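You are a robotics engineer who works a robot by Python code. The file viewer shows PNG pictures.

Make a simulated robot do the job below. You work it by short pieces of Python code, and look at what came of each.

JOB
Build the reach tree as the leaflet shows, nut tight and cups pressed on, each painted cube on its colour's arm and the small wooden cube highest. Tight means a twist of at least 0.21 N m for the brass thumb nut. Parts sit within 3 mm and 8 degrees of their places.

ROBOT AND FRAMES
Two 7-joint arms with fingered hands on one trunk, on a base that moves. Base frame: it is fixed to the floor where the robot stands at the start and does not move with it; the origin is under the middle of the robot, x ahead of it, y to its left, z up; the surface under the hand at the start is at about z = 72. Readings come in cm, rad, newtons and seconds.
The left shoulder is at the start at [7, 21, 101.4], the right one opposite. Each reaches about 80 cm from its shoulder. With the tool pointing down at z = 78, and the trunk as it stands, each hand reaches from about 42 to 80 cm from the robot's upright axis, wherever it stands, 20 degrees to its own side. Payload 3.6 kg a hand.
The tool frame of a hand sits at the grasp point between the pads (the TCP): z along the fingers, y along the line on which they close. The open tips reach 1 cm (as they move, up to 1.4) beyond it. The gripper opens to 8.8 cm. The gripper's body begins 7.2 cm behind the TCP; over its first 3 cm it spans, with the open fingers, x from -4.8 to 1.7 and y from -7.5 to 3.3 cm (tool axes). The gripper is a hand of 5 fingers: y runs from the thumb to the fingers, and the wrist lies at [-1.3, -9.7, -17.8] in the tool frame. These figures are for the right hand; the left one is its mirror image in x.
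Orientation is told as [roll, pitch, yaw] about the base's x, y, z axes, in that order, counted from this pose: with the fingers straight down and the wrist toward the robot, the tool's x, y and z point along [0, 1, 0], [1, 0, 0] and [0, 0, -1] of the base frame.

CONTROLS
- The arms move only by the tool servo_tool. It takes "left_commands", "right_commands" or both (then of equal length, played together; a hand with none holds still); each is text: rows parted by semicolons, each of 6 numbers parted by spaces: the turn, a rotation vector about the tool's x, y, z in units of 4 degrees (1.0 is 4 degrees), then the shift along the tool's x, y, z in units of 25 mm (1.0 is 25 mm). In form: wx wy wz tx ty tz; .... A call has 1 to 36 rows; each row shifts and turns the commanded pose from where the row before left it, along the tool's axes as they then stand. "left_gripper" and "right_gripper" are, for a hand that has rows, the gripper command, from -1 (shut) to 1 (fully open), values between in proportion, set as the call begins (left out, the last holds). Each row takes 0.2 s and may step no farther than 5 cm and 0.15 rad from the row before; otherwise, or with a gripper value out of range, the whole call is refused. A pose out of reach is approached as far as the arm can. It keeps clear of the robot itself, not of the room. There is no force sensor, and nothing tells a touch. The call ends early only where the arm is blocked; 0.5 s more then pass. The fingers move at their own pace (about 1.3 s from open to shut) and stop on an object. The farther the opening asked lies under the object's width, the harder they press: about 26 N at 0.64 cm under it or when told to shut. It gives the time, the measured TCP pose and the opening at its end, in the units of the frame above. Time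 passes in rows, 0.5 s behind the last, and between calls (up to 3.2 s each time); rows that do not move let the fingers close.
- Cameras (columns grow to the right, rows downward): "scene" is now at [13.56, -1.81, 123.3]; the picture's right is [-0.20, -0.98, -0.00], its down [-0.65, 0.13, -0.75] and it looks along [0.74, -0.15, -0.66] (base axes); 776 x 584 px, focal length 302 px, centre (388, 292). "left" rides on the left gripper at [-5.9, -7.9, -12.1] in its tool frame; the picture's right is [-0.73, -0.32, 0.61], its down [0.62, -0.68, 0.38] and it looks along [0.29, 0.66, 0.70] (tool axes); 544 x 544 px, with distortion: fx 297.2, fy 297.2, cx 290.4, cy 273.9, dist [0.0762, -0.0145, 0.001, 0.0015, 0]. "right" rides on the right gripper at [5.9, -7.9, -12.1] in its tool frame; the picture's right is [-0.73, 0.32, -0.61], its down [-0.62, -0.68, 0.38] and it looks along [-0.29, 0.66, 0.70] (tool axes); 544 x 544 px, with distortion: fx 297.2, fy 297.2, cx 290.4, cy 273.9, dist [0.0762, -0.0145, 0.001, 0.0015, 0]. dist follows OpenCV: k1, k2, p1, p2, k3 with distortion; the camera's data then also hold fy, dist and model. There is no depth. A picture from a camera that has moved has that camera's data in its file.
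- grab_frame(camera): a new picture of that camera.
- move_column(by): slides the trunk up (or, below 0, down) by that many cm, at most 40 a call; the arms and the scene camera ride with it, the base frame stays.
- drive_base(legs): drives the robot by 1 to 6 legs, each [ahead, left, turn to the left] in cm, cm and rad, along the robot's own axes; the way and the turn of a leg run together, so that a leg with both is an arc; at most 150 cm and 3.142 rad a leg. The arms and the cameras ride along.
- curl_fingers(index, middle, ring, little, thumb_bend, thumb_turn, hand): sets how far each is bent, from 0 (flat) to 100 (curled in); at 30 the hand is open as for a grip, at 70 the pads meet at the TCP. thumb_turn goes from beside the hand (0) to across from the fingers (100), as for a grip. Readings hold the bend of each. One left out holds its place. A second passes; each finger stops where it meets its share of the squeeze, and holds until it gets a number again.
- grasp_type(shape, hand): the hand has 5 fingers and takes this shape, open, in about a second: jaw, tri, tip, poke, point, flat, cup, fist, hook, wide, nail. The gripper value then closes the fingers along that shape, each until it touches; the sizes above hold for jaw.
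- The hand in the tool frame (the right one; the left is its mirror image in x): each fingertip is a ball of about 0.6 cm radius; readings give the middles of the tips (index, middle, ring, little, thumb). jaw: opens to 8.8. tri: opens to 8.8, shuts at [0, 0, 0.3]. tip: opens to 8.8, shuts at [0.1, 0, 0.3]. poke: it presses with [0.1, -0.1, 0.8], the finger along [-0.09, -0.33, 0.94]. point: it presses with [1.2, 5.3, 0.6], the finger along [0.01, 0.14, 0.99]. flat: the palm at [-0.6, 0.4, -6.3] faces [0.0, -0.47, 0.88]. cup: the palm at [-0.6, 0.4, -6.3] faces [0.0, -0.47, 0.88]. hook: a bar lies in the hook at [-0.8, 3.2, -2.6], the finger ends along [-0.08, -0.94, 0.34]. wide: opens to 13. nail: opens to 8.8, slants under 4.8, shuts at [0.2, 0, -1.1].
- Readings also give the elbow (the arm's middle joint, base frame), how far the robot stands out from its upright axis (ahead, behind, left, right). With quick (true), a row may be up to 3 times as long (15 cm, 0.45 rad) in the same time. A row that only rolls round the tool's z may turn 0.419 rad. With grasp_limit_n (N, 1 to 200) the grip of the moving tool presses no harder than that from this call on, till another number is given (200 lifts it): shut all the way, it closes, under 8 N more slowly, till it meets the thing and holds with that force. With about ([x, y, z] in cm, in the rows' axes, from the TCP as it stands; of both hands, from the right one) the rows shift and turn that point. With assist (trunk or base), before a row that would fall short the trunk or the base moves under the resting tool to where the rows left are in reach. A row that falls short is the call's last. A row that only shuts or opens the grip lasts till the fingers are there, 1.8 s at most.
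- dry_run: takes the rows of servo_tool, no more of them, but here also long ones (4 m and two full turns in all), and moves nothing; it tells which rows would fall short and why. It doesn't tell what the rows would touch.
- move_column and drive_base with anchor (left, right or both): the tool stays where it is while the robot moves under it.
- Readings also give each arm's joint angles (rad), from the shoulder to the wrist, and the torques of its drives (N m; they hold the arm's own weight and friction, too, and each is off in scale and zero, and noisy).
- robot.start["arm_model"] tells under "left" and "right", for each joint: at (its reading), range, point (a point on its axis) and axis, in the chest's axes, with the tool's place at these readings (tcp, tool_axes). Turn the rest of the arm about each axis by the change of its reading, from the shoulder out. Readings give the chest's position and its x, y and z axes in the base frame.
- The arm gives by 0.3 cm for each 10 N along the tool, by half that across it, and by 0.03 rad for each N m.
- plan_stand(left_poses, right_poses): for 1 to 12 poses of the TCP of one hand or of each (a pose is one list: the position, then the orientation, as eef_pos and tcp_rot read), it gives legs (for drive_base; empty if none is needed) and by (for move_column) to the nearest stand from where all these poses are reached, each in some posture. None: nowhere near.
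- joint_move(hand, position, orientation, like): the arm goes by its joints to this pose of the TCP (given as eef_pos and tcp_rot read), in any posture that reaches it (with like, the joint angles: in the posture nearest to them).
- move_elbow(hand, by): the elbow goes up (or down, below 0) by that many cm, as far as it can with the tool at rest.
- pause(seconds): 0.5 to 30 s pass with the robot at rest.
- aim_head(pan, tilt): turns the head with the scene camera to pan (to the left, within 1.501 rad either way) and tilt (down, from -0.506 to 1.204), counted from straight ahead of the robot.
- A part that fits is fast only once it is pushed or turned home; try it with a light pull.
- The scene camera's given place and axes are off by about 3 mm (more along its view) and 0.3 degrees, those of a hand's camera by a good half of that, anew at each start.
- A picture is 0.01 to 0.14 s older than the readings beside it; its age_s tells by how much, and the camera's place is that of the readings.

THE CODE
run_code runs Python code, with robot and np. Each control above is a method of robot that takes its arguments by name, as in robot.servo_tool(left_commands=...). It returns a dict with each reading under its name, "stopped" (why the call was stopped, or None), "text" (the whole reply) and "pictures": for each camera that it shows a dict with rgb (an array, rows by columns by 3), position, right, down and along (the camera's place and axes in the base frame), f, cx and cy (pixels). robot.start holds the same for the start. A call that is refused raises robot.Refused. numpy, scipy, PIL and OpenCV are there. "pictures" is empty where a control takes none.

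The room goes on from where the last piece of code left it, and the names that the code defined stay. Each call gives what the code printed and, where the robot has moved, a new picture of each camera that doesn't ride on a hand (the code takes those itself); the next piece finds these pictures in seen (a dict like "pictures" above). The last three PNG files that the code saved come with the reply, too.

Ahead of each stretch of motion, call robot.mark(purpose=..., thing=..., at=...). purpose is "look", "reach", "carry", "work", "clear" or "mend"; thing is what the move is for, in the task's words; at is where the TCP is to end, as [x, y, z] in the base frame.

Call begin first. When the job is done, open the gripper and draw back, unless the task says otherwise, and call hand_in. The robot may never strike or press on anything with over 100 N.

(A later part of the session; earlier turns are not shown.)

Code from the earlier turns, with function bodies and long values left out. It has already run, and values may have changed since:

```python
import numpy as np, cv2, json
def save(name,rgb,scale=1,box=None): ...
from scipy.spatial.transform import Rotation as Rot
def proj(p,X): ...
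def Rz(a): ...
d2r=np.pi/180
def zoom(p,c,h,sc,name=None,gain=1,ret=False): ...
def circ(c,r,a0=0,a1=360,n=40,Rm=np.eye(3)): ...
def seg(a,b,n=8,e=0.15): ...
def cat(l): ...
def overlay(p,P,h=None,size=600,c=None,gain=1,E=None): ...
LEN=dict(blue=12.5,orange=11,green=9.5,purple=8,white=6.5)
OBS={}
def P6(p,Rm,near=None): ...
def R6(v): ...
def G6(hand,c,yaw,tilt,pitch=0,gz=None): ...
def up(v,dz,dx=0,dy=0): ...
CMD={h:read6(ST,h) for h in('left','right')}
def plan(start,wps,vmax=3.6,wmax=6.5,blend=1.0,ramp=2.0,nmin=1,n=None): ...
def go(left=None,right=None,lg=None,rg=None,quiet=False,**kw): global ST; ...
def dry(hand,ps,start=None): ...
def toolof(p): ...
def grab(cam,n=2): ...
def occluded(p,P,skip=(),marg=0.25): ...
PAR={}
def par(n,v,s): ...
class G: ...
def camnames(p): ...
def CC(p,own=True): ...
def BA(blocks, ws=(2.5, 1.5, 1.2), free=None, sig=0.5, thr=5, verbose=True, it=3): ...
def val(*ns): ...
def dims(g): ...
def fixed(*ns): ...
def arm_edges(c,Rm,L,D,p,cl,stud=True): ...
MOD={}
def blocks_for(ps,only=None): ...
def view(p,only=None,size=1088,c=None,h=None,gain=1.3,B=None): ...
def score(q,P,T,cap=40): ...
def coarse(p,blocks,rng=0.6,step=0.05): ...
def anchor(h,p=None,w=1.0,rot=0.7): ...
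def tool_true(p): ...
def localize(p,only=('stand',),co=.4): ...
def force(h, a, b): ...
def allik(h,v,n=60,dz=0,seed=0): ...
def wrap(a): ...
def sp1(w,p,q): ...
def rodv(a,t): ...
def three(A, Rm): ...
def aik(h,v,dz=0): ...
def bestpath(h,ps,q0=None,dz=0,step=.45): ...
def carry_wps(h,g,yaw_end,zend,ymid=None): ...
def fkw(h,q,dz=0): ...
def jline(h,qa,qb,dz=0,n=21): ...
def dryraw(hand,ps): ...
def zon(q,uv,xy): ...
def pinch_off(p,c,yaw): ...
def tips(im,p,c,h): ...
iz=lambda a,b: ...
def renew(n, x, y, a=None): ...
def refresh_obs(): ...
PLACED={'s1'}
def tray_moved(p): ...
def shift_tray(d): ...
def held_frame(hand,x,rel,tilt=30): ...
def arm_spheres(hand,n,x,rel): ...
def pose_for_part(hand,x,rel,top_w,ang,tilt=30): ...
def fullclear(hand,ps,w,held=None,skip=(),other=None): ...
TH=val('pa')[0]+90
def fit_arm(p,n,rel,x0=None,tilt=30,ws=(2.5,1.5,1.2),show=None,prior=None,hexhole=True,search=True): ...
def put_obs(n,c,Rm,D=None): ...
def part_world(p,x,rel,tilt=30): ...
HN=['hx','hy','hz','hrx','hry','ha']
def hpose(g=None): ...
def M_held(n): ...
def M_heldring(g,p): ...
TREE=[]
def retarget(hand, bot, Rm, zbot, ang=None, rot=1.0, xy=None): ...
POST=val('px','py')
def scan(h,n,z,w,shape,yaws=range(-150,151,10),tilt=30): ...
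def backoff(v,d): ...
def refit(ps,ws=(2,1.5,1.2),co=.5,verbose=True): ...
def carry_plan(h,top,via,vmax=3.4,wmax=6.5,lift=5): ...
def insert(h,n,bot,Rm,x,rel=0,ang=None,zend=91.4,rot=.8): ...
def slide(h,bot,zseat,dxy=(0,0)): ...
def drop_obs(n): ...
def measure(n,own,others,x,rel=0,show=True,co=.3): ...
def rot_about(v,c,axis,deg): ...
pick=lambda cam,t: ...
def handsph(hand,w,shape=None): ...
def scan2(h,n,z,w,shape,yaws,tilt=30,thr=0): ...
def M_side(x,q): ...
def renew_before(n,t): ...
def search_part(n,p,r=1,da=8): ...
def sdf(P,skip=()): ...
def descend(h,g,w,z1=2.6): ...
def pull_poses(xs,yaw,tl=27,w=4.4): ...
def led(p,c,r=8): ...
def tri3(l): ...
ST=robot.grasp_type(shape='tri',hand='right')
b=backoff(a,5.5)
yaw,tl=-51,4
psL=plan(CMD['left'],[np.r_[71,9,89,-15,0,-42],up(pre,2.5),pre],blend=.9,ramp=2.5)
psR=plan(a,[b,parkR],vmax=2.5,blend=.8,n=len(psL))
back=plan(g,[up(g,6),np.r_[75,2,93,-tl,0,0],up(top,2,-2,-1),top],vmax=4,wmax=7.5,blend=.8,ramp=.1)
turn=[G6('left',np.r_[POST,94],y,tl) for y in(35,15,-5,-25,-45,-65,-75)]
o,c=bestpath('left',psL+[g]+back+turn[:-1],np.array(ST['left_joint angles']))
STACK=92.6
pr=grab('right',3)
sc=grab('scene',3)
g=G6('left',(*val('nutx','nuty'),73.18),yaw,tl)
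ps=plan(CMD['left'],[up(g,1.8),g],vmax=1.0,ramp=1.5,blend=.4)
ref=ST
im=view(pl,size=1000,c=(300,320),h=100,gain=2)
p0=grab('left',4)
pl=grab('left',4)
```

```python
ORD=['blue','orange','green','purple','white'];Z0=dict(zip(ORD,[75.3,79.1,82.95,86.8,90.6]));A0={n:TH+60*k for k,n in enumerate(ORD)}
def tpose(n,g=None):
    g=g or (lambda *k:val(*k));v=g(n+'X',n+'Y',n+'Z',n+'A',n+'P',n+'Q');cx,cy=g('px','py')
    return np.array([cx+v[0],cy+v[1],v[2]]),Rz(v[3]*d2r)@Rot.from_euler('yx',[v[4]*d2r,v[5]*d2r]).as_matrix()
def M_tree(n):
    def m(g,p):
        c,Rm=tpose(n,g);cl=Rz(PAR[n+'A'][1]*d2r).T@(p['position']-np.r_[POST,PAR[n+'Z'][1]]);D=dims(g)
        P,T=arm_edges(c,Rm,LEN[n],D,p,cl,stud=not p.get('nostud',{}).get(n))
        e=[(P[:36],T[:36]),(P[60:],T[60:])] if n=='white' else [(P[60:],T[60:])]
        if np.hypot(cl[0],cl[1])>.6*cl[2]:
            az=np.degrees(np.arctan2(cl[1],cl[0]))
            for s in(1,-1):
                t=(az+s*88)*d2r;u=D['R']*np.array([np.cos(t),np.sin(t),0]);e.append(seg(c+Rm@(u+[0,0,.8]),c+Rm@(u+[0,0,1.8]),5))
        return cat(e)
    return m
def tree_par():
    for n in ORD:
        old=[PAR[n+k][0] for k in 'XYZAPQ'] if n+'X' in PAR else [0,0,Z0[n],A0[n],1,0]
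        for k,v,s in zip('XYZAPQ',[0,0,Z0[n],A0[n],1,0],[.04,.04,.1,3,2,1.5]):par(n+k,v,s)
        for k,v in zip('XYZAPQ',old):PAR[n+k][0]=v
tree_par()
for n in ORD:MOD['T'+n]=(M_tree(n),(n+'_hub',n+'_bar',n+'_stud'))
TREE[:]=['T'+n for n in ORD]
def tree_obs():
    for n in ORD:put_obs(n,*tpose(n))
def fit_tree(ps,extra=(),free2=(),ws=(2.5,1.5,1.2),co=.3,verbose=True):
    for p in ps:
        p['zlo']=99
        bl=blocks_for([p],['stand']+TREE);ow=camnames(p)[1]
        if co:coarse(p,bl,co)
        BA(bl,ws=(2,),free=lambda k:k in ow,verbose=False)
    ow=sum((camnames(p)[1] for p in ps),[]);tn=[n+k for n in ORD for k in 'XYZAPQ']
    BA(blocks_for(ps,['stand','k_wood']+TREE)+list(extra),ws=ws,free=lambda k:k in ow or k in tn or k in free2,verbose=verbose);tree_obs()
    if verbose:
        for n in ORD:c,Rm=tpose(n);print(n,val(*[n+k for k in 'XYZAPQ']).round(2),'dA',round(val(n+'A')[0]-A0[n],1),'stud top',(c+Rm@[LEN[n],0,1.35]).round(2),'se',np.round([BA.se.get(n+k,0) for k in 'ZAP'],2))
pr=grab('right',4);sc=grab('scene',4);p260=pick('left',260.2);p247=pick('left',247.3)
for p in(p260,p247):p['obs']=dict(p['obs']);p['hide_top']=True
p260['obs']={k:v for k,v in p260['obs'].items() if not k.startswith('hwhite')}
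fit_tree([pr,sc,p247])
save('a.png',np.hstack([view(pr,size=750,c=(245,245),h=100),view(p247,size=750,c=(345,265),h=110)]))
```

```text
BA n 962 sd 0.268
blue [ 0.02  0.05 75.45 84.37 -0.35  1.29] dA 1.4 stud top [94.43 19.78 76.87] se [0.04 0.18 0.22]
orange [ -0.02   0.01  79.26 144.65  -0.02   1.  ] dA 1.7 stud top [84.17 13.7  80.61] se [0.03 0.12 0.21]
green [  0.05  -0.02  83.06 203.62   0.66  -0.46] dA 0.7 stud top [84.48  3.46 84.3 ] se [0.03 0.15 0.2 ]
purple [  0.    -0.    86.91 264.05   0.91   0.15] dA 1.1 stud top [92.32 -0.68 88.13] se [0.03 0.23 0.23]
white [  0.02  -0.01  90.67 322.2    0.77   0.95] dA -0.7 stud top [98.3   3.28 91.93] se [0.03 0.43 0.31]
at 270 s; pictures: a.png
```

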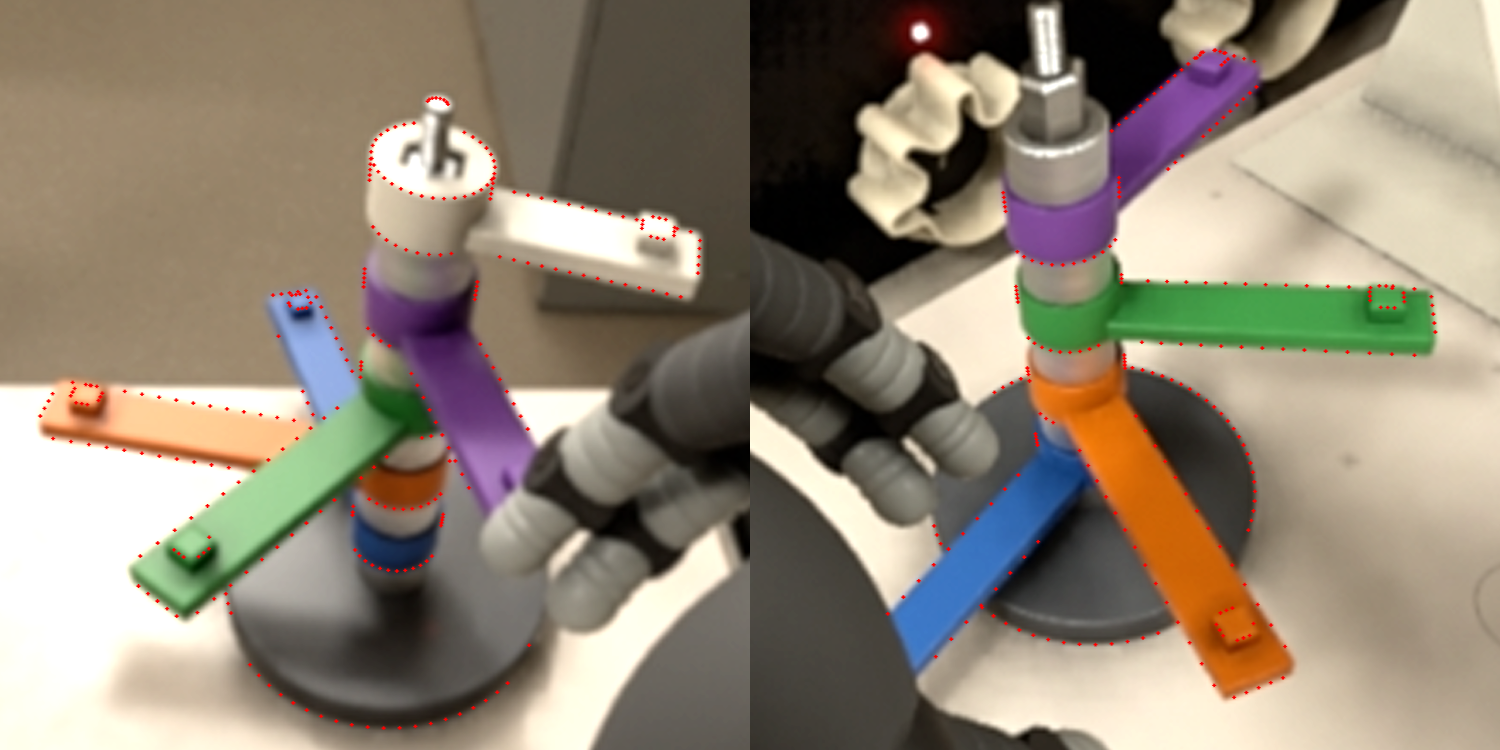

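```python
NH=1.48
def M_nut(g,p):
    top,Rm=hpose(g);v=fixed(*HN);h=g('nh');c=top-Rm[:,2]*h;d=p['position']-np.array(v[:3]);a=np.degrees(np.arctan2(d[1],d[0]));ro,ri=g('nr','ni')
    e=[circ(top,ro,a+80,a+280,30,Rm),circ(top,ri,0,360,16,Rm),circ(c,ro,a-75,a+75,24,Rm)]
    for s in(1,-1):
        t=(a+s*86)*d2r;u=ro*np.array([np.cos(t),np.sin(t),0]);e.append(seg(c+Rm@(u+[0,0,.15]),c+Rm@(u+[0,0,1.3]),6))
    return cat(e)
def measure_nut(pics,top0,free_h=False,show=True,search=True):
    for p in pics:
        p['zlo']=99;p['hide_top']=True;p['obs']=dict(p['obs']);p['obs']['held']=('c',np.array(top0[:2]),1.5,top0[2]-NH,top0[2])
        bl=blocks_for([p],['stand']+TREE);coarse(p,bl,.3);ow=camnames(p)[1];BA(bl,ws=(2,1.5),free=lambda k:k in ow,verbose=False)
    for k,v,s in zip(HN,list(top0)+[0,0,0],[.3,.3,.3,3,3,.01]):par(k,v,s)
    if search:
        PT_=[]
        for p in pics:
            P,T=M_nut(G(),p);k=~occluded(CC(p),P,('held','stub'),marg=0);PT_.append((CC(p),P[k],T[k]))
        s=np.arange(-.35,.36,.07);b=max((sum(score(q,P+[u,v,w],T) for q,P,T in PT_),u,v,w) for u in s for v in s for w in s)
        for k,u in zip(HN,b[1:]):PAR[k][0]+=u
    ow=sum((camnames(p)[1] for p in pics),[])
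    BA(blocks_for(pics,['stand']+TREE)+[(p,M_nut,('held','stub')) for p in pics],ws=(1.8,1.4,1.2),free=lambda k:k in ow or k in HN or (free_h and k=='nh'),verbose=False)
    top,Rm=hpose();bot=top-Rm[:,2]*val('nh')[0]
    print('nut top',(top[:2]-val('px','py')).round(2),top[2].round(2),'bot',(bot[:2]-val('px','py')).round(3),bot[2].round(2),'tilt',val('hrx','hry').round(1),'h',val('nh').round(2),'se',np.round([BA.se.get(k,0) for k in HN[:5]],2))
    for p in pics:
        if p['cam']=='left':t,Rt=tool_true(p);measure_nut.tool=Rt.T@(top-t);print('in left tool',measure_nut.tool.round(2),'axis',(Rt.T@Rm[:,2]).round(3))
    if show:save('a.png',np.hstack([view(p,c=proj(CC(p),top-[0,0,1.2]),h={'left':60,'right':36,'scene':16}[p['cam']],size=520) for p in pics]))
    return bot,Rm
h='left';anchor(h);a=CMD[h]
top=G6(h,np.r_[POST,95.05+.92],15,tl)
ps=plan(a,[up(a,3,1.5,.5),np.r_[76,2,94,-tl,0,-12],up(top,1.8,-2,-.5),top],vmax=3.3,wmax=6.5,blend=.8,ramp=2.5)
fc=fullclear(h,ps,2.5,held=np.array([[0,0,.45,1.6]]));t=dry(h,ps+[up(top,-1.2)]+[G6(h,np.r_[POST,94.5],y,tl) for y in(5,-15,-35,-50,-60)]);print(len(ps),fc,t);assert 'every' in t and fc[0][0]>-.1
go(left=ps);print(ST['left_fingertips'])
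pr=grab('right',4);pl=grab('left',4);sc=grab('scene',4)
t_,Rt=toolof(pl);bot,Rm=measure_nut([pl,pr,sc],t_+Rt@[0,-.05,.3]+[0,0,.56],free_h=True)
save('b.png',np.hstack([pl['rgb'],pr['rgb']]),1.3)
```

```text
anchor left [ 0.1   0.17 -0.15  0.05  0.11 -0.45]
16 [(0.32, 'stub', 'held', 15), (1.55, 'white_hub', 'held', 15), (2.07, 'post', 'held', 15), (2.85, 'white_bar', 'held', 15), (2.87, 'k_green', 'nail', 0)] every row is in reach
TEXT ["left joints allow a turn about the tool's z of: [1.745, -0.698]"]
left at [93.23  7.45 96.27 -4.18 -0.06 15.13] err [ 0.08  0.13  0.   -0.18 -0.06  0.13] open 2.45 
   q [1.784, 0.218, -1.824, 1.251, 1.213, -1.182, 1.375] elbow [62.75, 28.81, 117.2]
stopped None t 274.1 chest [28.13, 1.41, 111.32]
[[-0.76, 1.77, 0.21], [0.74, 1.71, 0.3], [2.13, -0.39, -5.53], [3.11, -0.54, -5.85], [-0.04, -1.89, 0.23]]
nut top [ 0.06 -0.17] 96.74 bot [ 0.06  -0.195] 95.26 tilt [-1.1  0.2] h [1.48] se [0.02 0.02 0.02 0.73 0.93]
in left tool [-0.22 -0.   -0.46] axis [-0.051  0.012 -0.999]
at 274 s; pictures: scene, a.png, b.png
```

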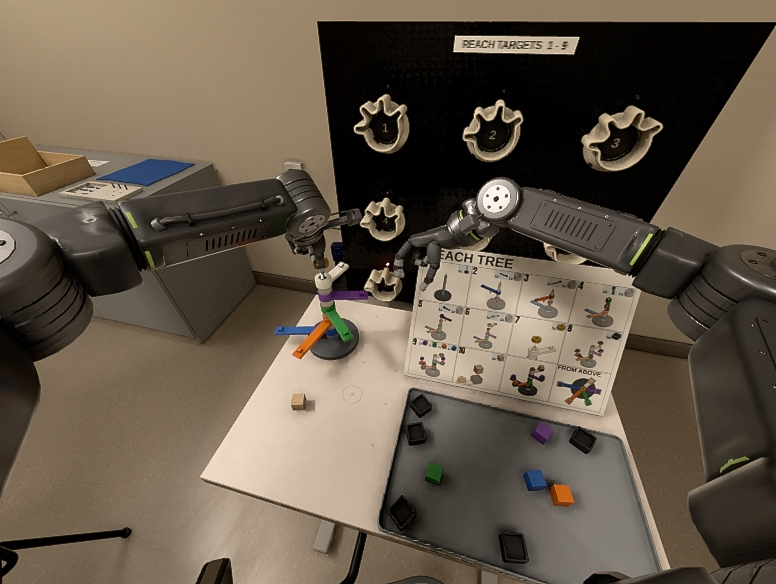

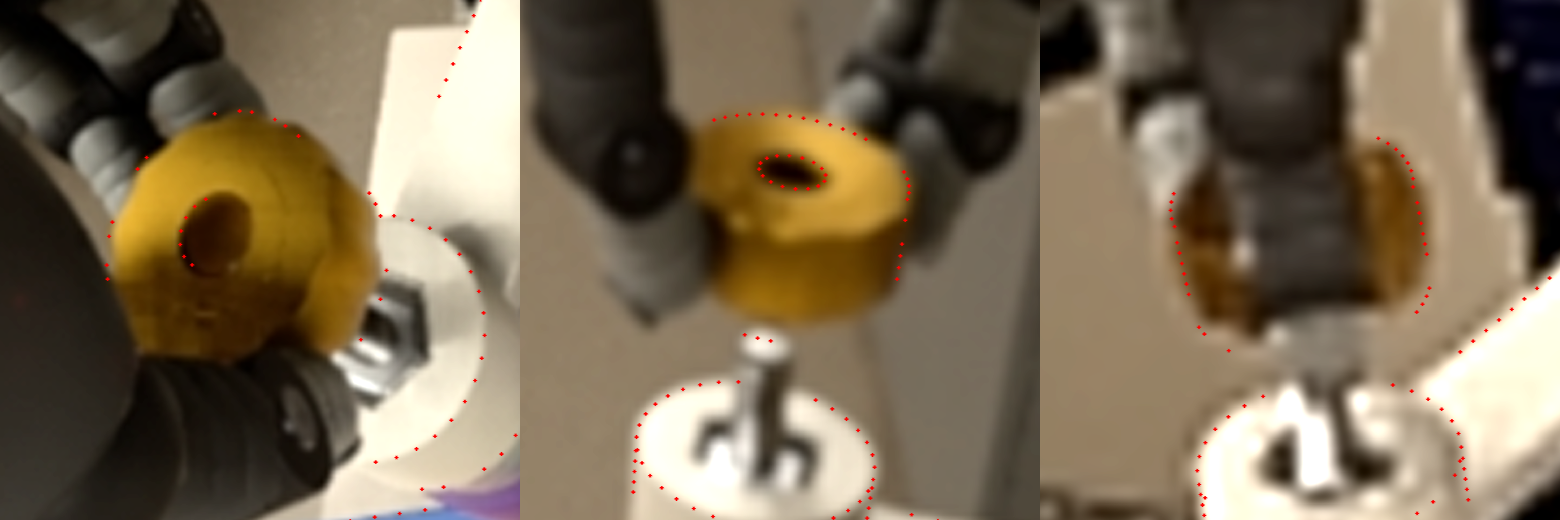

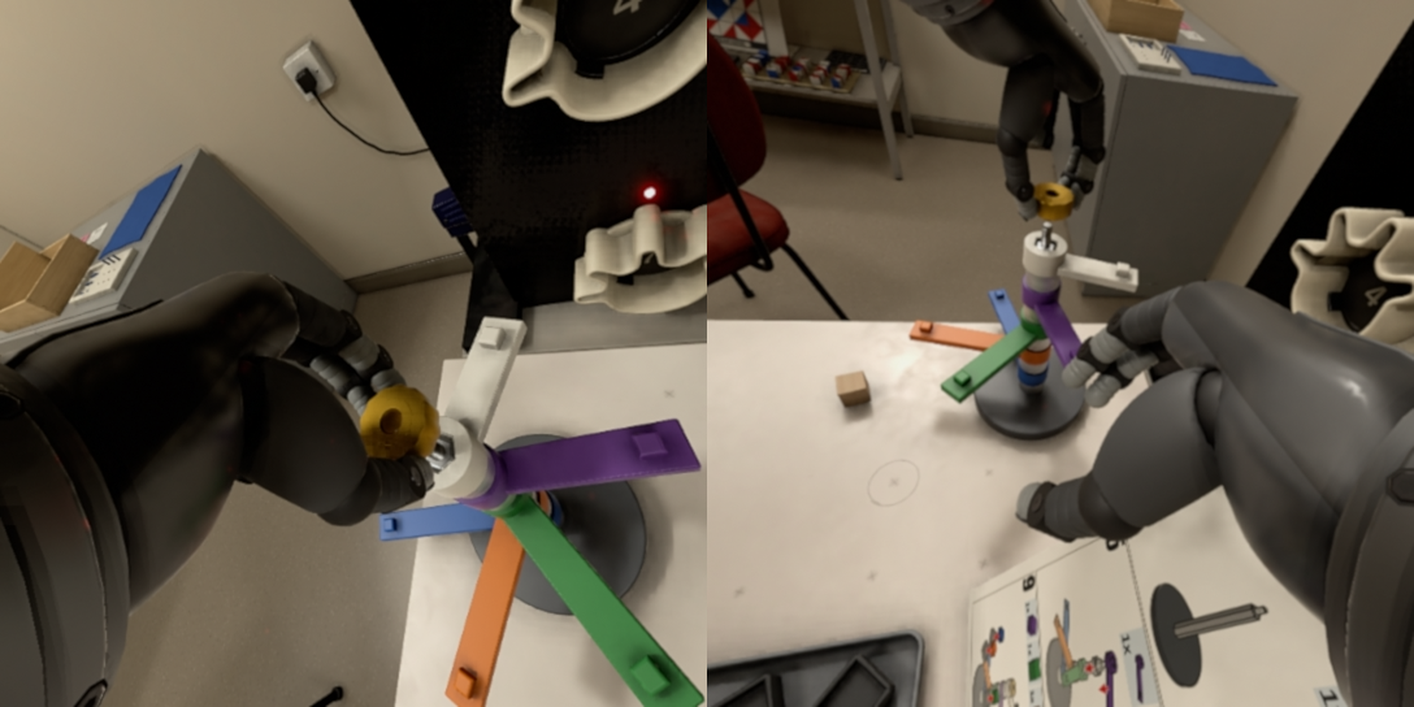

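```python
def nutview(p,size=900,h=30,hh=None):
    q=CC(p);top,Rm=hpose();hh=hh or val('nh')[0];c=top-Rm[:,2]*hh
    P=np.vstack([circ(top,1.5,0,360,48,Rm)[0],circ(top,.43,0,360,16,Rm)[0],circ(c,1.5,0,360,48,Rm)[0],circ(np.r_[val('px','py'),94.27],.4,0,360,16)[0],circ(np.r_[val('px','py'),92.4],.4,0,360,16)[0]])
    return overlay(q,P,c=proj(q,top-[0,0,1.8]),h=h,size=size,gain=1.2)
save('a.png',np.hstack([nutview(pr,750,30),nutview(pl,750,65)]))
```

```text
at 274 s; pictures: a.png
```

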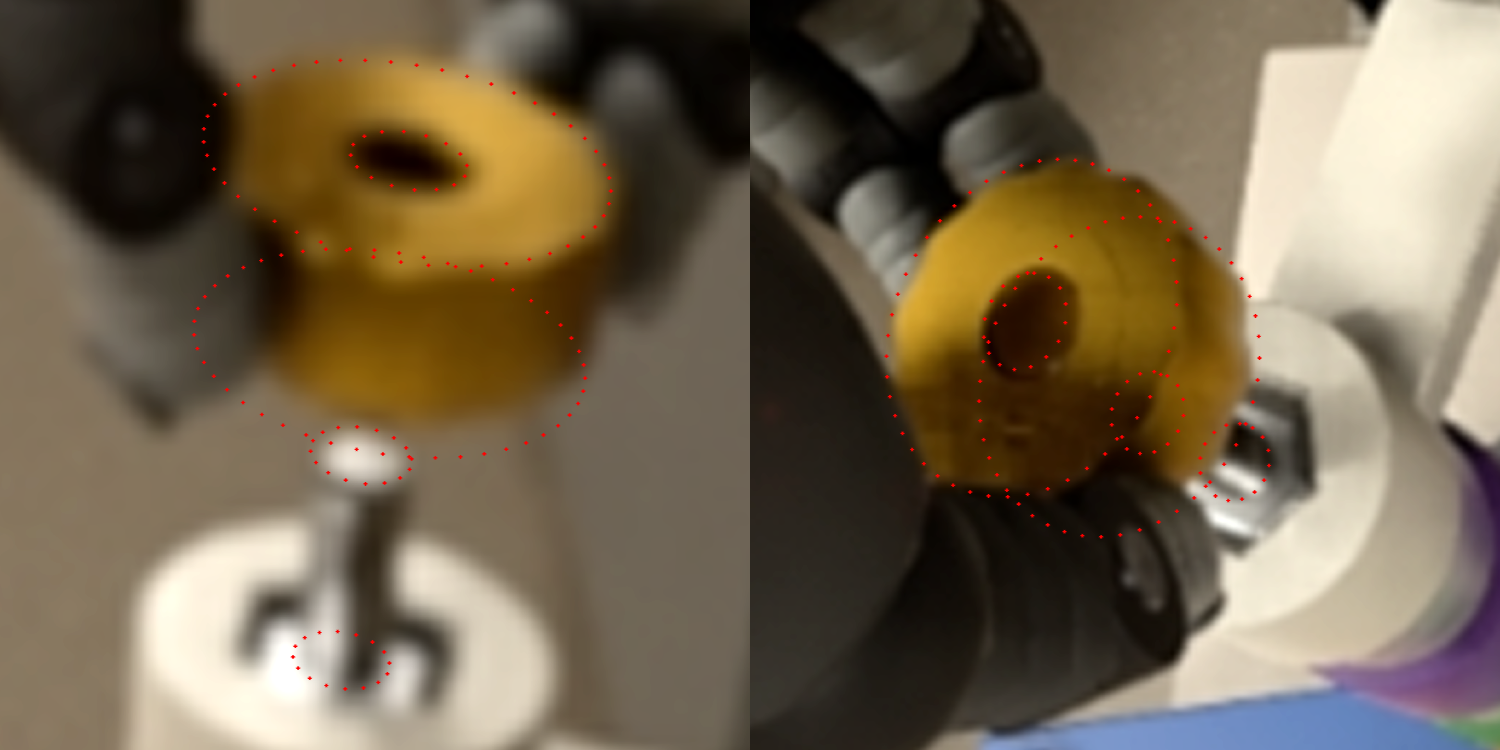

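```python
par('nhh',1.18,.15);par('nr',1.47,.03);par('ni',.47,.05)
def M_nut(g,p):
    top,Rm=hpose(g);v=fixed(*HN);h=g('nhh');c=top-Rm[:,2]*h;d=p['position']-np.array(v[:3]);a=np.degrees(np.arctan2(d[1],d[0]));ro,ri=g('nr','ni')
    e=[circ(top,ro,a+80,a+280,30,Rm),circ(top,ri,0,360,16,Rm),circ(c,ro,a-75,a+75,24,Rm)]
    for s in(1,-1):
        t=(a+s*86)*d2r;u=ro*np.array([np.cos(t),np.sin(t),0]);e.append(seg(c+Rm@(u+[0,0,.15]),c+Rm@(u+[0,0,1.05]),5))
    return cat(e)
def measure_nut(pics,top0,free=(),show=True,search=True,s_tilt=3):
    for p in pics:
        p['zlo']=99;p['hide_top']=True;p['obs']=dict(p['obs']);p['obs']['held']=('c',np.array(top0[:2]),1.5,top0[2]-1.2,top0[2])
        bl=blocks_for([p],['stand']+TREE);coarse(p,bl,.3);ow=camnames(p)[1];BA(bl,ws=(2,1.5),free=lambda k:k in ow,verbose=False)
    for k,v,s in zip(HN,list(top0)+[0,0,0],[.3,.3,.3,s_tilt,s_tilt,.01]):par(k,v,s)
    if search:
        PT_=[]
        for p in pics:
            P,T=M_nut(G(),p);k=~occluded(CC(p),P,('held','stub'),marg=0);PT_.append((CC(p),P[k],T[k]))
        s=np.arange(-.28,.29,.07);b=max((sum(score(q,P+[u,v,w],T) for q,P,T in PT_),u,v,w) for u in s for v in s for w in s)
        for k,u in zip(HN,b[1:]):PAR[k][0]+=u
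    ow=sum((camnames(p)[1] for p in pics),[])
    BA(blocks_for(pics,['stand']+TREE)+[(p,M_nut,('held','stub')) for p in pics],ws=(2,1.6,1.4),free=lambda k:k in ow or k in HN or k in free,verbose=False,thr=3)
    top,Rm=hpose();bot=top-Rm[:,2]*1.5
    print('nut top',(top[:2]-val('px','py')).round(2),top[2].round(2),'bot',(bot[:2]-val('px','py')).round(3),'tilt',val('hrx','hry').round(1),'dims',val('nhh','nr','ni').round(2),'se',np.round([BA.se.get(k,0) for k in HN[:5]],2))
    for p in pics:
        if p['cam']=='left':t,Rt=tool_true(p);measure_nut.tool=Rt.T@(top-t);print('in left tool',measure_nut.tool.round(2),'axis',(Rt.T@Rm[:,2]).round(3),'tool',P6(t,Rt).round(2))
    if show:save('a.png',np.hstack([view(p,c=proj(CC(p),top-[0,0,1.2]),h={'left':60,'right':32,'scene':16}[p['cam']],size=520) for p in pics]))
    return bot,Rm
bot,Rm=measure_nut([pl,pr,sc],hpose()[0],free=('nhh','nr','ni'))
t1=retarget('left',bot,Rm,96.05-1.5,None,.6);print(t1-CMD['left'])
go(left=plan(CMD['left'],[t1],vmax=.4,ramp=1))
pr=grab('right',4);pl=grab('left',4);sc=grab('scene',4)
t_,Rt=toolof(pl);bot,Rm=measure_nut([pl,pr,sc],t_+Rt@measure_nut.tool)
```

```text
nut top [-0.   -0.23] 96.77 bot [ 0.023 -0.268] tilt [-1.4 -1.1] dims [1.16 1.5  0.5 ] se [0.02 0.02 0.02 0.6  0.82]
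in left tool [-0.27 -0.09 -0.5 ] axis [-0.042 -0.008 -0.999] tool [93.18  7.32 96.26 -3.97 -0.19 15.04]
[-0.01160587  0.25428171 -0.71685897  0.94607446  0.39952036  0.00329855]
TEXT ["left joints allow a turn about the tool's z of: [1.571, -0.698]"]
left at [93.17  7.62 95.59 -3.38  0.17 15.07] err [ 0.04  0.04  0.04 -0.33 -0.23  0.07] open 2.45 
   q [1.773, 0.215, -1.829, 1.243, 1.208, -1.183, 1.367] elbow [63.31, 28.73, 116.87]
stopped None t 275.2 chest [28.13, 1.4, 111.32]
nut top [ 0.02 -0.  ] 96.02 bot [ 0.027 -0.032] tilt [-1.1 -0.2] dims [1.16 1.5  0.5 ] se [0.02 0.02 0.02 0.58 0.79]
in left tool [-0.29 -0.11 -0.53] axis [-0.034 -0.    -0.999] tool [93.21  7.58 95.48 -3.1   0.1  15.04]
at 275 s; pictures: scene, a.png
```

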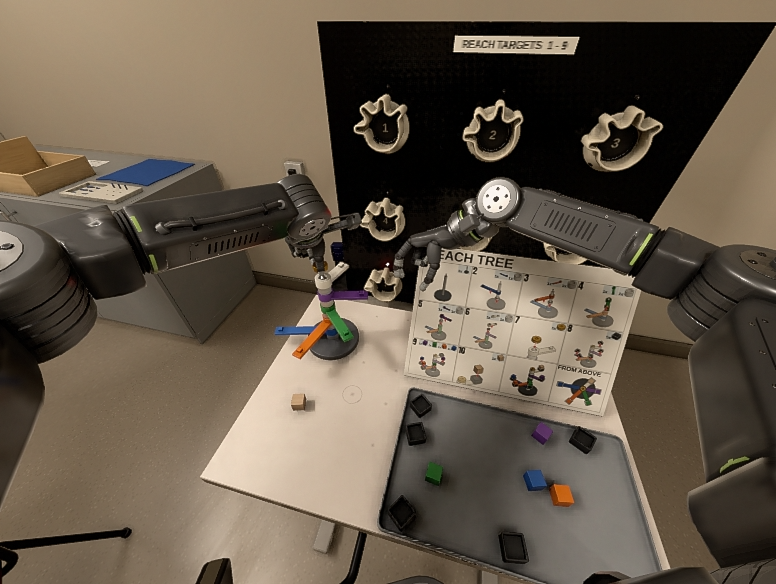

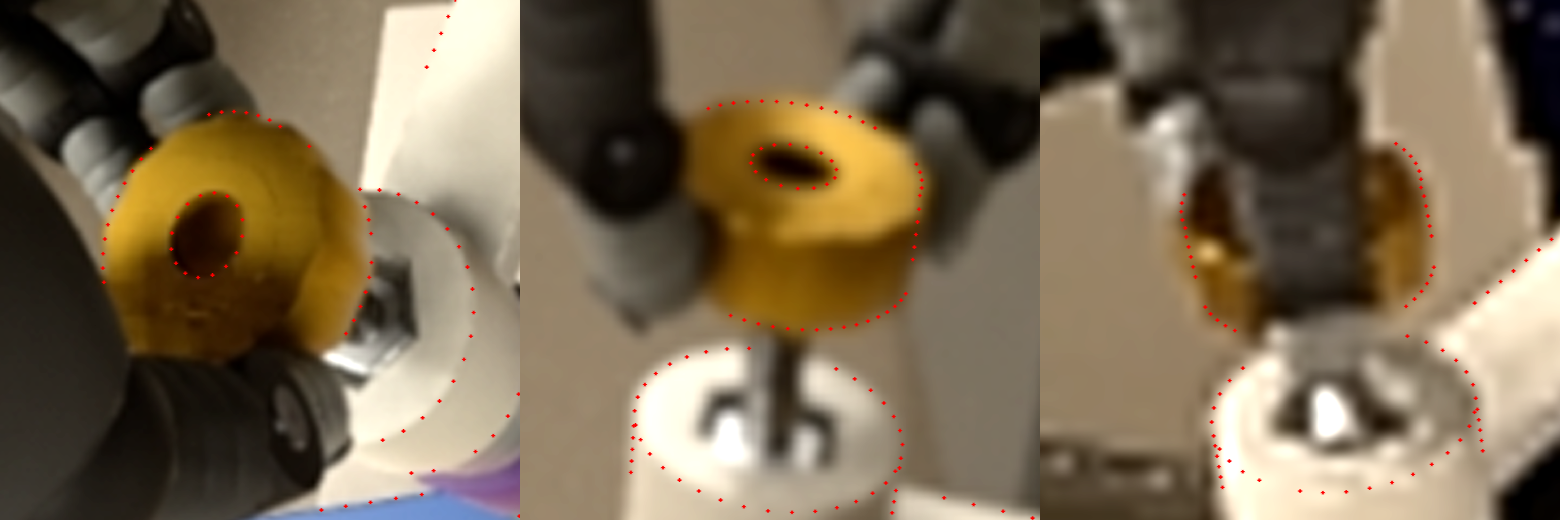

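```python
robot.mark(purpose='work',thing='brass thumb nut',at=list(up(CMD['left'],-2)[:3]))
ref=ST;a=CMD['left'];go(left=plan(a,[up(a,-.6,-.01,.02)],vmax=.2,ramp=.5));print('F',force('left',ref,ST),ST['left_fingertips'])
pr=grab('right',4);pl=grab('left',4);sc=grab('scene',4)
t_,Rt=toolof(pl);bot,Rm=measure_nut([pl,pr,sc],t_+Rt@measure_nut.tool)
```

```text
TEXT ["left joints allow a turn about the tool's z of: [1.745, -0.873]"]
left at [93.15  7.71 94.98 -3.38  0.17 15.07] err [ 0.03  0.11  0.03 -0.33 -0.23  0.07] open 2.46 
   q [1.765, 0.22, -1.833, 1.253, 1.197, -1.178, 1.377] elbow [63.04, 28.66, 116.51]
stopped None t 277.0 chest [28.14, 1.36, 111.32]
F [-0.2 -1.4  2.2] [[-0.76, 1.77, 0.21], [0.74, 1.71, 0.3], [2.13, -0.39, -5.53], [3.11, -0.54, -5.85], [-0.1, -1.86, 0.23]]
nut top [-0.02  0.08] 95.42 bot [ 0.009 -0.023] tilt [-4.  -1.2] dims [1.16 1.5  0.5 ] se [0.02 0.02 0.02 0.58 0.76]
in left tool [-0.27 -0.05 -0.46] axis [ 0.017 -0.004 -1.   ] tool [93.11  7.63 94.94 -3.18  0.1  14.96]
at 277 s; pictures: scene, a.png
```

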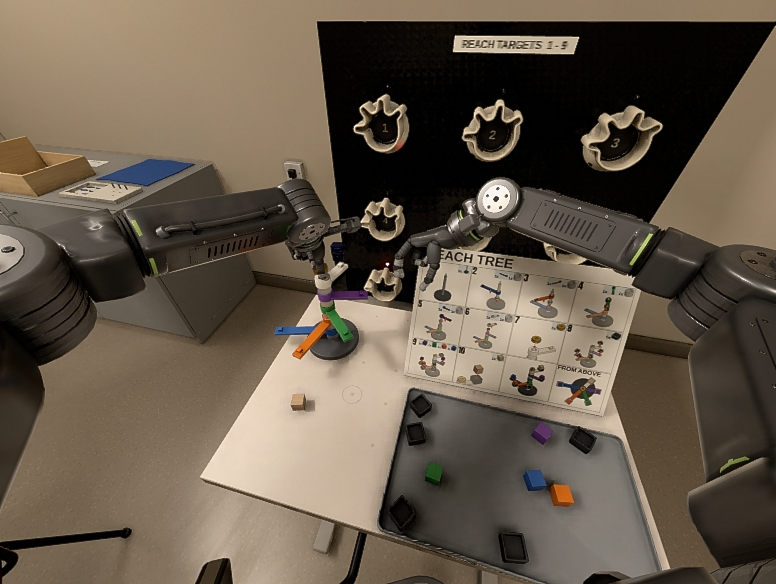

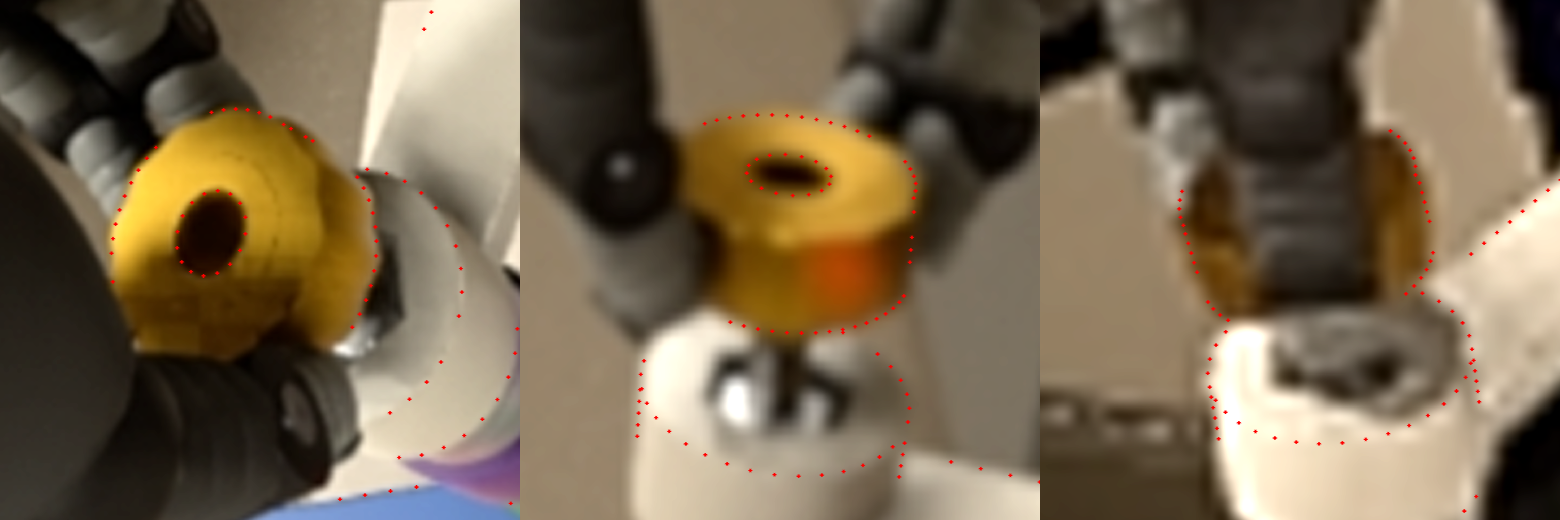

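```python
ref2=ST;a=CMD['left'];go(left=plan(a,[up(a,-.4,.01,-.07)],vmax=.2,ramp=.5));print('F',force('left',ref,ST),force('left',ref2,ST),ST['left_fingertips'])
pr=grab('right',4);pl=grab('left',4);sc=grab('scene',4)
t_,Rt=toolof(pl);bot,Rm=measure_nut([pl,pr,sc],t_+Rt@measure_nut.tool)
```

```text
TEXT ["left joints allow a turn about the tool's z of: [1.571, -0.873]"]
left at [93.25  7.75 94.58 -3.38  0.17 15.07] err [ 0.12  0.22  0.03 -0.33 -0.23  0.07] open 2.46 
   q [1.758, 0.218, -1.834, 1.251, 1.19, -1.175, 1.382] elbow [63.28, 28.78, 115.95]
stopped None t 278.2 chest [28.14, 1.38, 111.32]
F [ 0.5 -0.5  1.4] [ 0.7  1.  -0.8] [[-0.72, 1.95, 0.19], [0.74, 1.71, 0.3], [2.13, -0.39, -5.53], [3.11, -0.54, -5.85], [-0.1, -1.86, 0.23]]
nut top [-0.01  0.02] 94.98 bot [ 0.013 -0.042] tilt [-2.5 -0.9] dims [1.16 1.5  0.5 ] se [0.02 0.02 0.02 0.62 0.72]
in left tool [-0.3  -0.03 -0.44] axis [-0.009 -0.007 -1.   ] tool [93.1   7.6  94.52 -3.16  0.16 14.95]
at 278 s; pictures: scene, a.png
```

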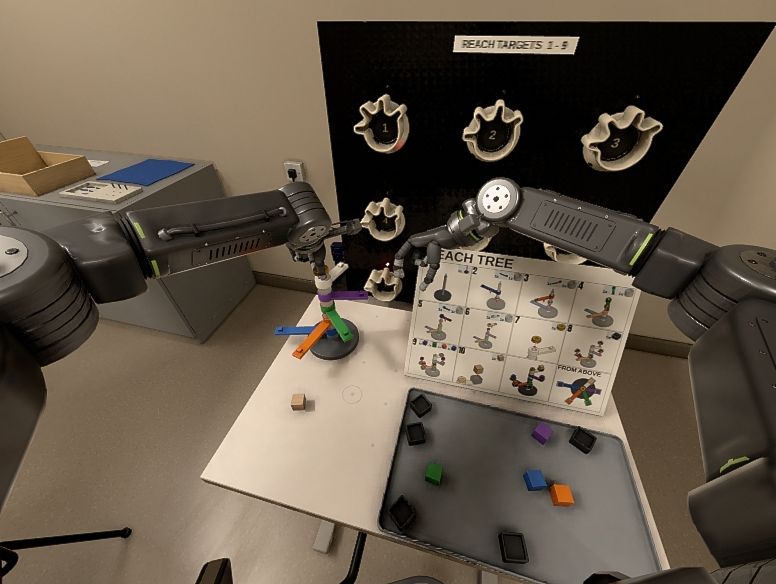

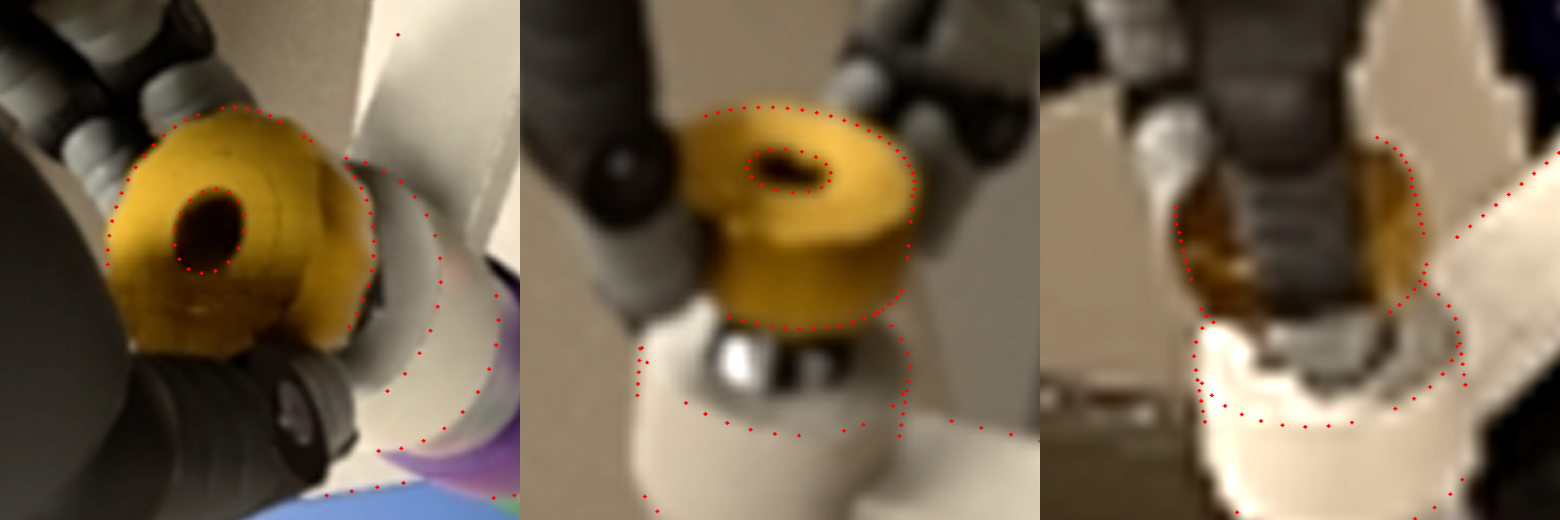

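```python
ref2=ST;a=CMD['left'];go(left=plan(a,[up(a,-.5,0,-.02)],vmax=.2,ramp=.5));print('F',force('left',ref,ST),force('left',ref2,ST),ST['left_fingertips'])
pr=grab('right',4);pl=grab('left',4);sc=grab('scene',4)
t_,Rt=toolof(pl);bot,Rm=measure_nut([pl,pr,sc],t_+Rt@measure_nut.tool)
```

```text
TEXT ["left joints allow a turn about the tool's z of: [1.571, -0.873]"]
left at [93.3   7.62 94.3  -3.38  0.17 15.07] err [ 0.17  0.11  0.25 -0.33 -0.23  0.07] open 2.46 
   q [1.751, 0.216, -1.836, 1.25, 1.183, -1.171, 1.386] elbow [63.11, 28.9, 115.65]
stopped None t 279.2 chest [28.12, 1.36, 111.32]
F [-0.7 -0.7  2.4] [-1.3 -0.3  1. ] [[-0.75, 1.8, 0.2], [0.69, 1.6, 0.31], [2.13, -0.39, -5.53], [3.11, -0.54, -5.85], [-0.1, -1.86, 0.23]]
nut top [ 0.04 -0.03] 94.58 bot [ 0.083 -0.044] tilt [-0.6 -1.5] dims [1.16 1.5  0.5 ] se [0.02 0.02 0.02 0.64 0.78]
in left tool [-0.31 -0.02 -0.37] axis [-0.038 -0.024 -0.999] tool [93.13  7.56 94.2  -3.16  0.1  15.06]
at 279 s; pictures: scene, a.png
```

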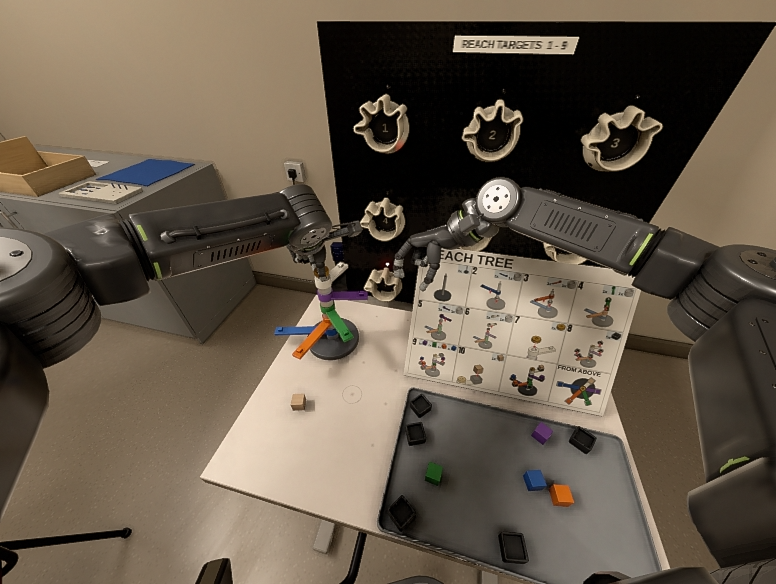

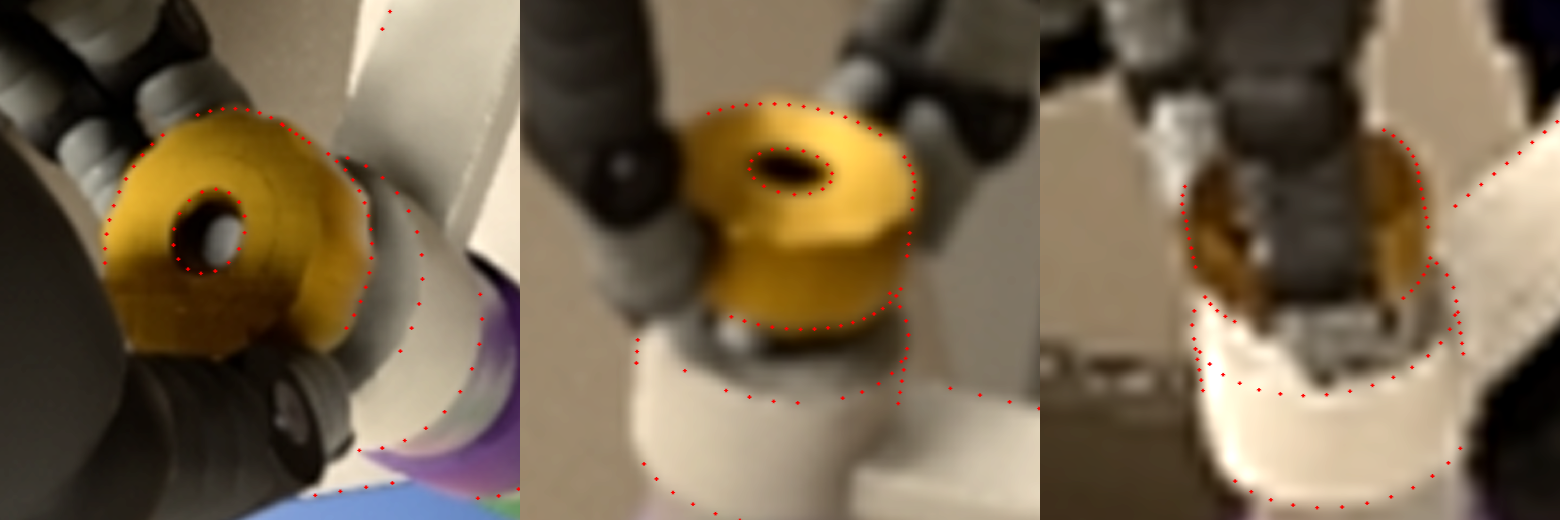

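```python
ref2=ST;a=CMD['left'];go(left=[up(a,-.13),up(a,-.25)]);print('F',force('left',ref,ST),force('left',ref2,ST),ST['left_fingertips'])
pr=grab('right',4);pl=grab('left',4);sc=grab('scene',4)
t_,Rt=toolof(pl);bot,Rm=measure_nut([pl,pr,sc],t_+Rt@measure_nut.tool)
```

```text
TEXT ["left joints allow a turn about the tool's z of: [1.571, -0.873]"]
left at [93.2   7.57 94.37 -3.38  0.06 15.07] err [ 0.07  0.06  0.57 -0.33 -0.34  0.07] open 2.44 
   q [1.747, 0.216, -1.836, 1.25, 1.18, -1.169, 1.389] elbow [63.25, 28.57, 116.12]
stopped None t 280.0 chest [28.11, 1.39, 111.31]
F [ 0.9 -0.9  7. ] [ 1.6 -0.2  4.5] [[-0.75, 1.8, 0.2], [0.69, 1.6, 0.31], [2.13, -0.39, -5.53], [3.11, -0.54, -5.85], [-0.1, -1.86, 0.23]]
nut top [ 0.03 -0.05] 94.6 bot [ 0.068 -0.069] tilt [-0.9 -1.5] dims [1.16 1.5  0.5 ] se [0.02 0.02 0.02 0.6  0.8 ]
in left tool [-0.33 -0.04 -0.49] axis [-0.034 -0.021 -0.999] tool [93.14  7.56 94.09 -3.18 -0.01 15.05]
at 280 s; pictures: scene, a.png
```

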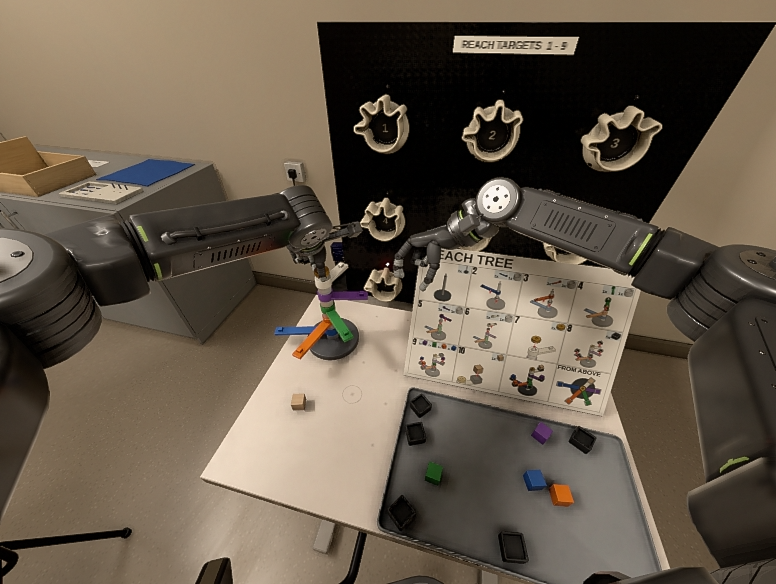

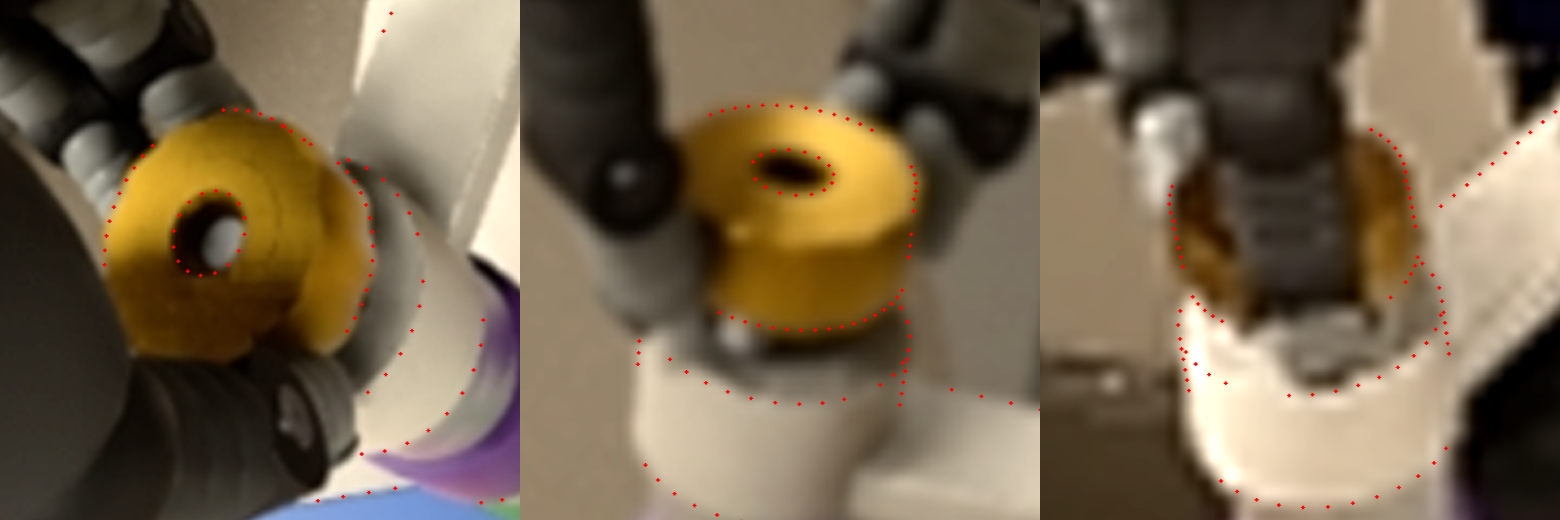

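```python
tt=P6(*tool_true(pl));AX=np.r_[val('px','py')+CMD['left'][:2]-tt[:2],94.0];print(AX)
a=up(CMD['left'],.15)
def spin(a,deg,step=8.,dz=0,ramp=1.5,c=None):
    N=int(np.ceil(abs(deg)/step+ramp));tt=np.linspace(0,N,N*20+1);v=np.minimum(1,np.minimum(tt,N-tt)/ramp);s=np.r_[0,np.cumsum(v[1:]+v[:-1])];s=s[::20]/s[-1]
    out=[]
    for u in s[1:]:
        v=rot_about(np.r_[a[:5],a[5]+deg*u],AX if c is None else c,[0,0,1],0);dR=Rz(deg*u*d2r);cc=AX if c is None else c
        out.append(P6(cc+dR@(a[:3]-cc)+[0,0,dz*u],dR@R6(a),a[5]+deg*u))
    return out
for d in(-70,-78,-85,-92):print(d,dry('left',spin(a,d))[:260])
for d in(35,42,50,58):print(d,dry('left',spin(a,d))[:260])
o,c=bestpath('left',spin(a,-80,step=5),np.array(ST['left_joint angles']));print(c);print(o[::2].round(2) if o is not None else '')
```

```text
[93.14689387  7.2497663  94.        ]
-70 every row is in reach
-78 every row is in reach
-85 every row is in reach
-92 every row is in reach
35 every row is in reach
42 every row is in reach
50 every row is in reach
58 every row is in reach
2.94
[[  1.85   0.17  -2.03   1.23   1.34  -1.04   1.39  63.06  27.45 118.44   0.38]
 [  1.86   0.2   -2.04   1.25   1.39  -0.93   1.22  62.81  28.53 118.68   0.49]
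 [  1.83   0.25  -1.99   1.25   1.42  -0.86   1.    62.73  29.85 117.85   0.55]
 [  1.79   0.28  -1.94   1.22   1.5   -0.81   0.74  62.68  30.8  116.9    0.6 ]
 [  1.71   0.31  -1.81   1.18   1.56  -0.83   0.44  62.77  31.58 114.91   0.59]
 [  1.64   0.31  -1.68   1.11   1.63  -0.88   0.14  62.92  31.66 112.97   0.54]
 [  1.57   0.29  -1.54   1.01   1.69  -0.96  -0.15  63.15  31.01 111.24   0.45]
 [  1.57   0.25  -1.55   0.89   1.86  -1.01  -0.44  63.48  29.68 111.33   0.4 ]
 [  1.57   0.18  -1.55   0.72   2.    -1.11  -0.72  63.87  27.63 111.4    0.31]]
at 280 s; pictures: scene
```

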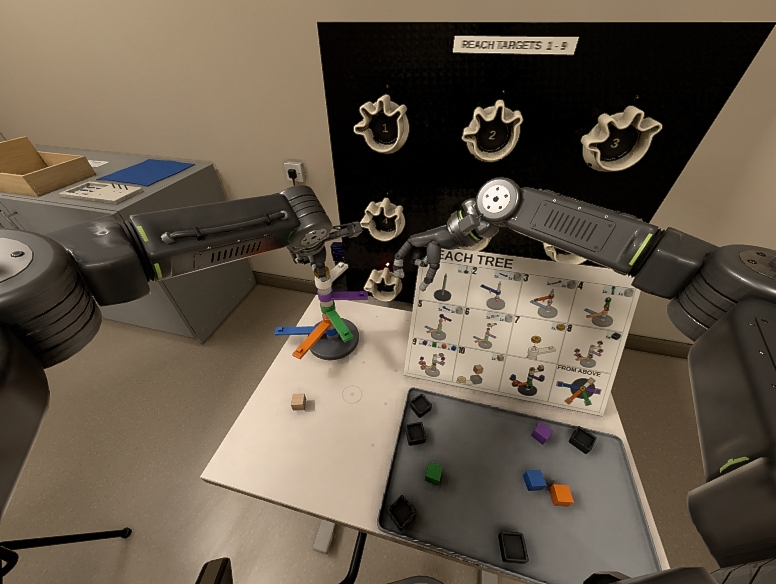

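```python
ref=ST
ps=spin(a,-75,step=7.5,dz=-.03)
go(left=ps);print(ST['left_fingertips'],ST['left_joint torques'])
pr=grab('right',4);pl=grab('left',4);sc=grab('scene',4)
bot,Rm=measure_nut([pl,pr,sc],np.r_[POST,94.55])
save('b.png',np.hstack([pl['rgb'],pr['rgb']]),1.3)
```

```text
TEXT ["left joints allow a turn about the tool's z of: [0.175, -1.92]"]
left at [ 93.53   7.56  94.12  -3.09   0.4  -59.87] err [ 0.14  0.23  0.2  -0.04  0.    0.12] open 2.42 
   q [1.543, 0.229, -1.485, 0.826, 1.88, -1.084, -0.588] elbow [63.47, 29.19, 111.12]
stopped None t 282.9 chest [28.24, 1.39, 111.71]
[[-0.73, 1.98, 0.33], [0.68, 1.68, 0.32], [2.13, -0.39, -5.53], [3.11, -0.54, -5.85], [0.06, -1.9, 0.15]] [14.92, -0.6, 3.45, 0.05, 0.23, -0.31, -0.06]
nut top [ 0.06 -0.07] 94.56 bot [ 0.057 -0.031] tilt [1.6 0. ] dims [1.16 1.5  0.5 ] se [0.01 0.01 0.01 0.7  0.65]
in left tool [-0.23  0.05 -0.47] axis [-0.065  0.019 -0.998] tool [ 93.37   7.37  94.08  -2.95   0.31 -59.89]
at 283 s; pictures: scene, a.png, b.png
```

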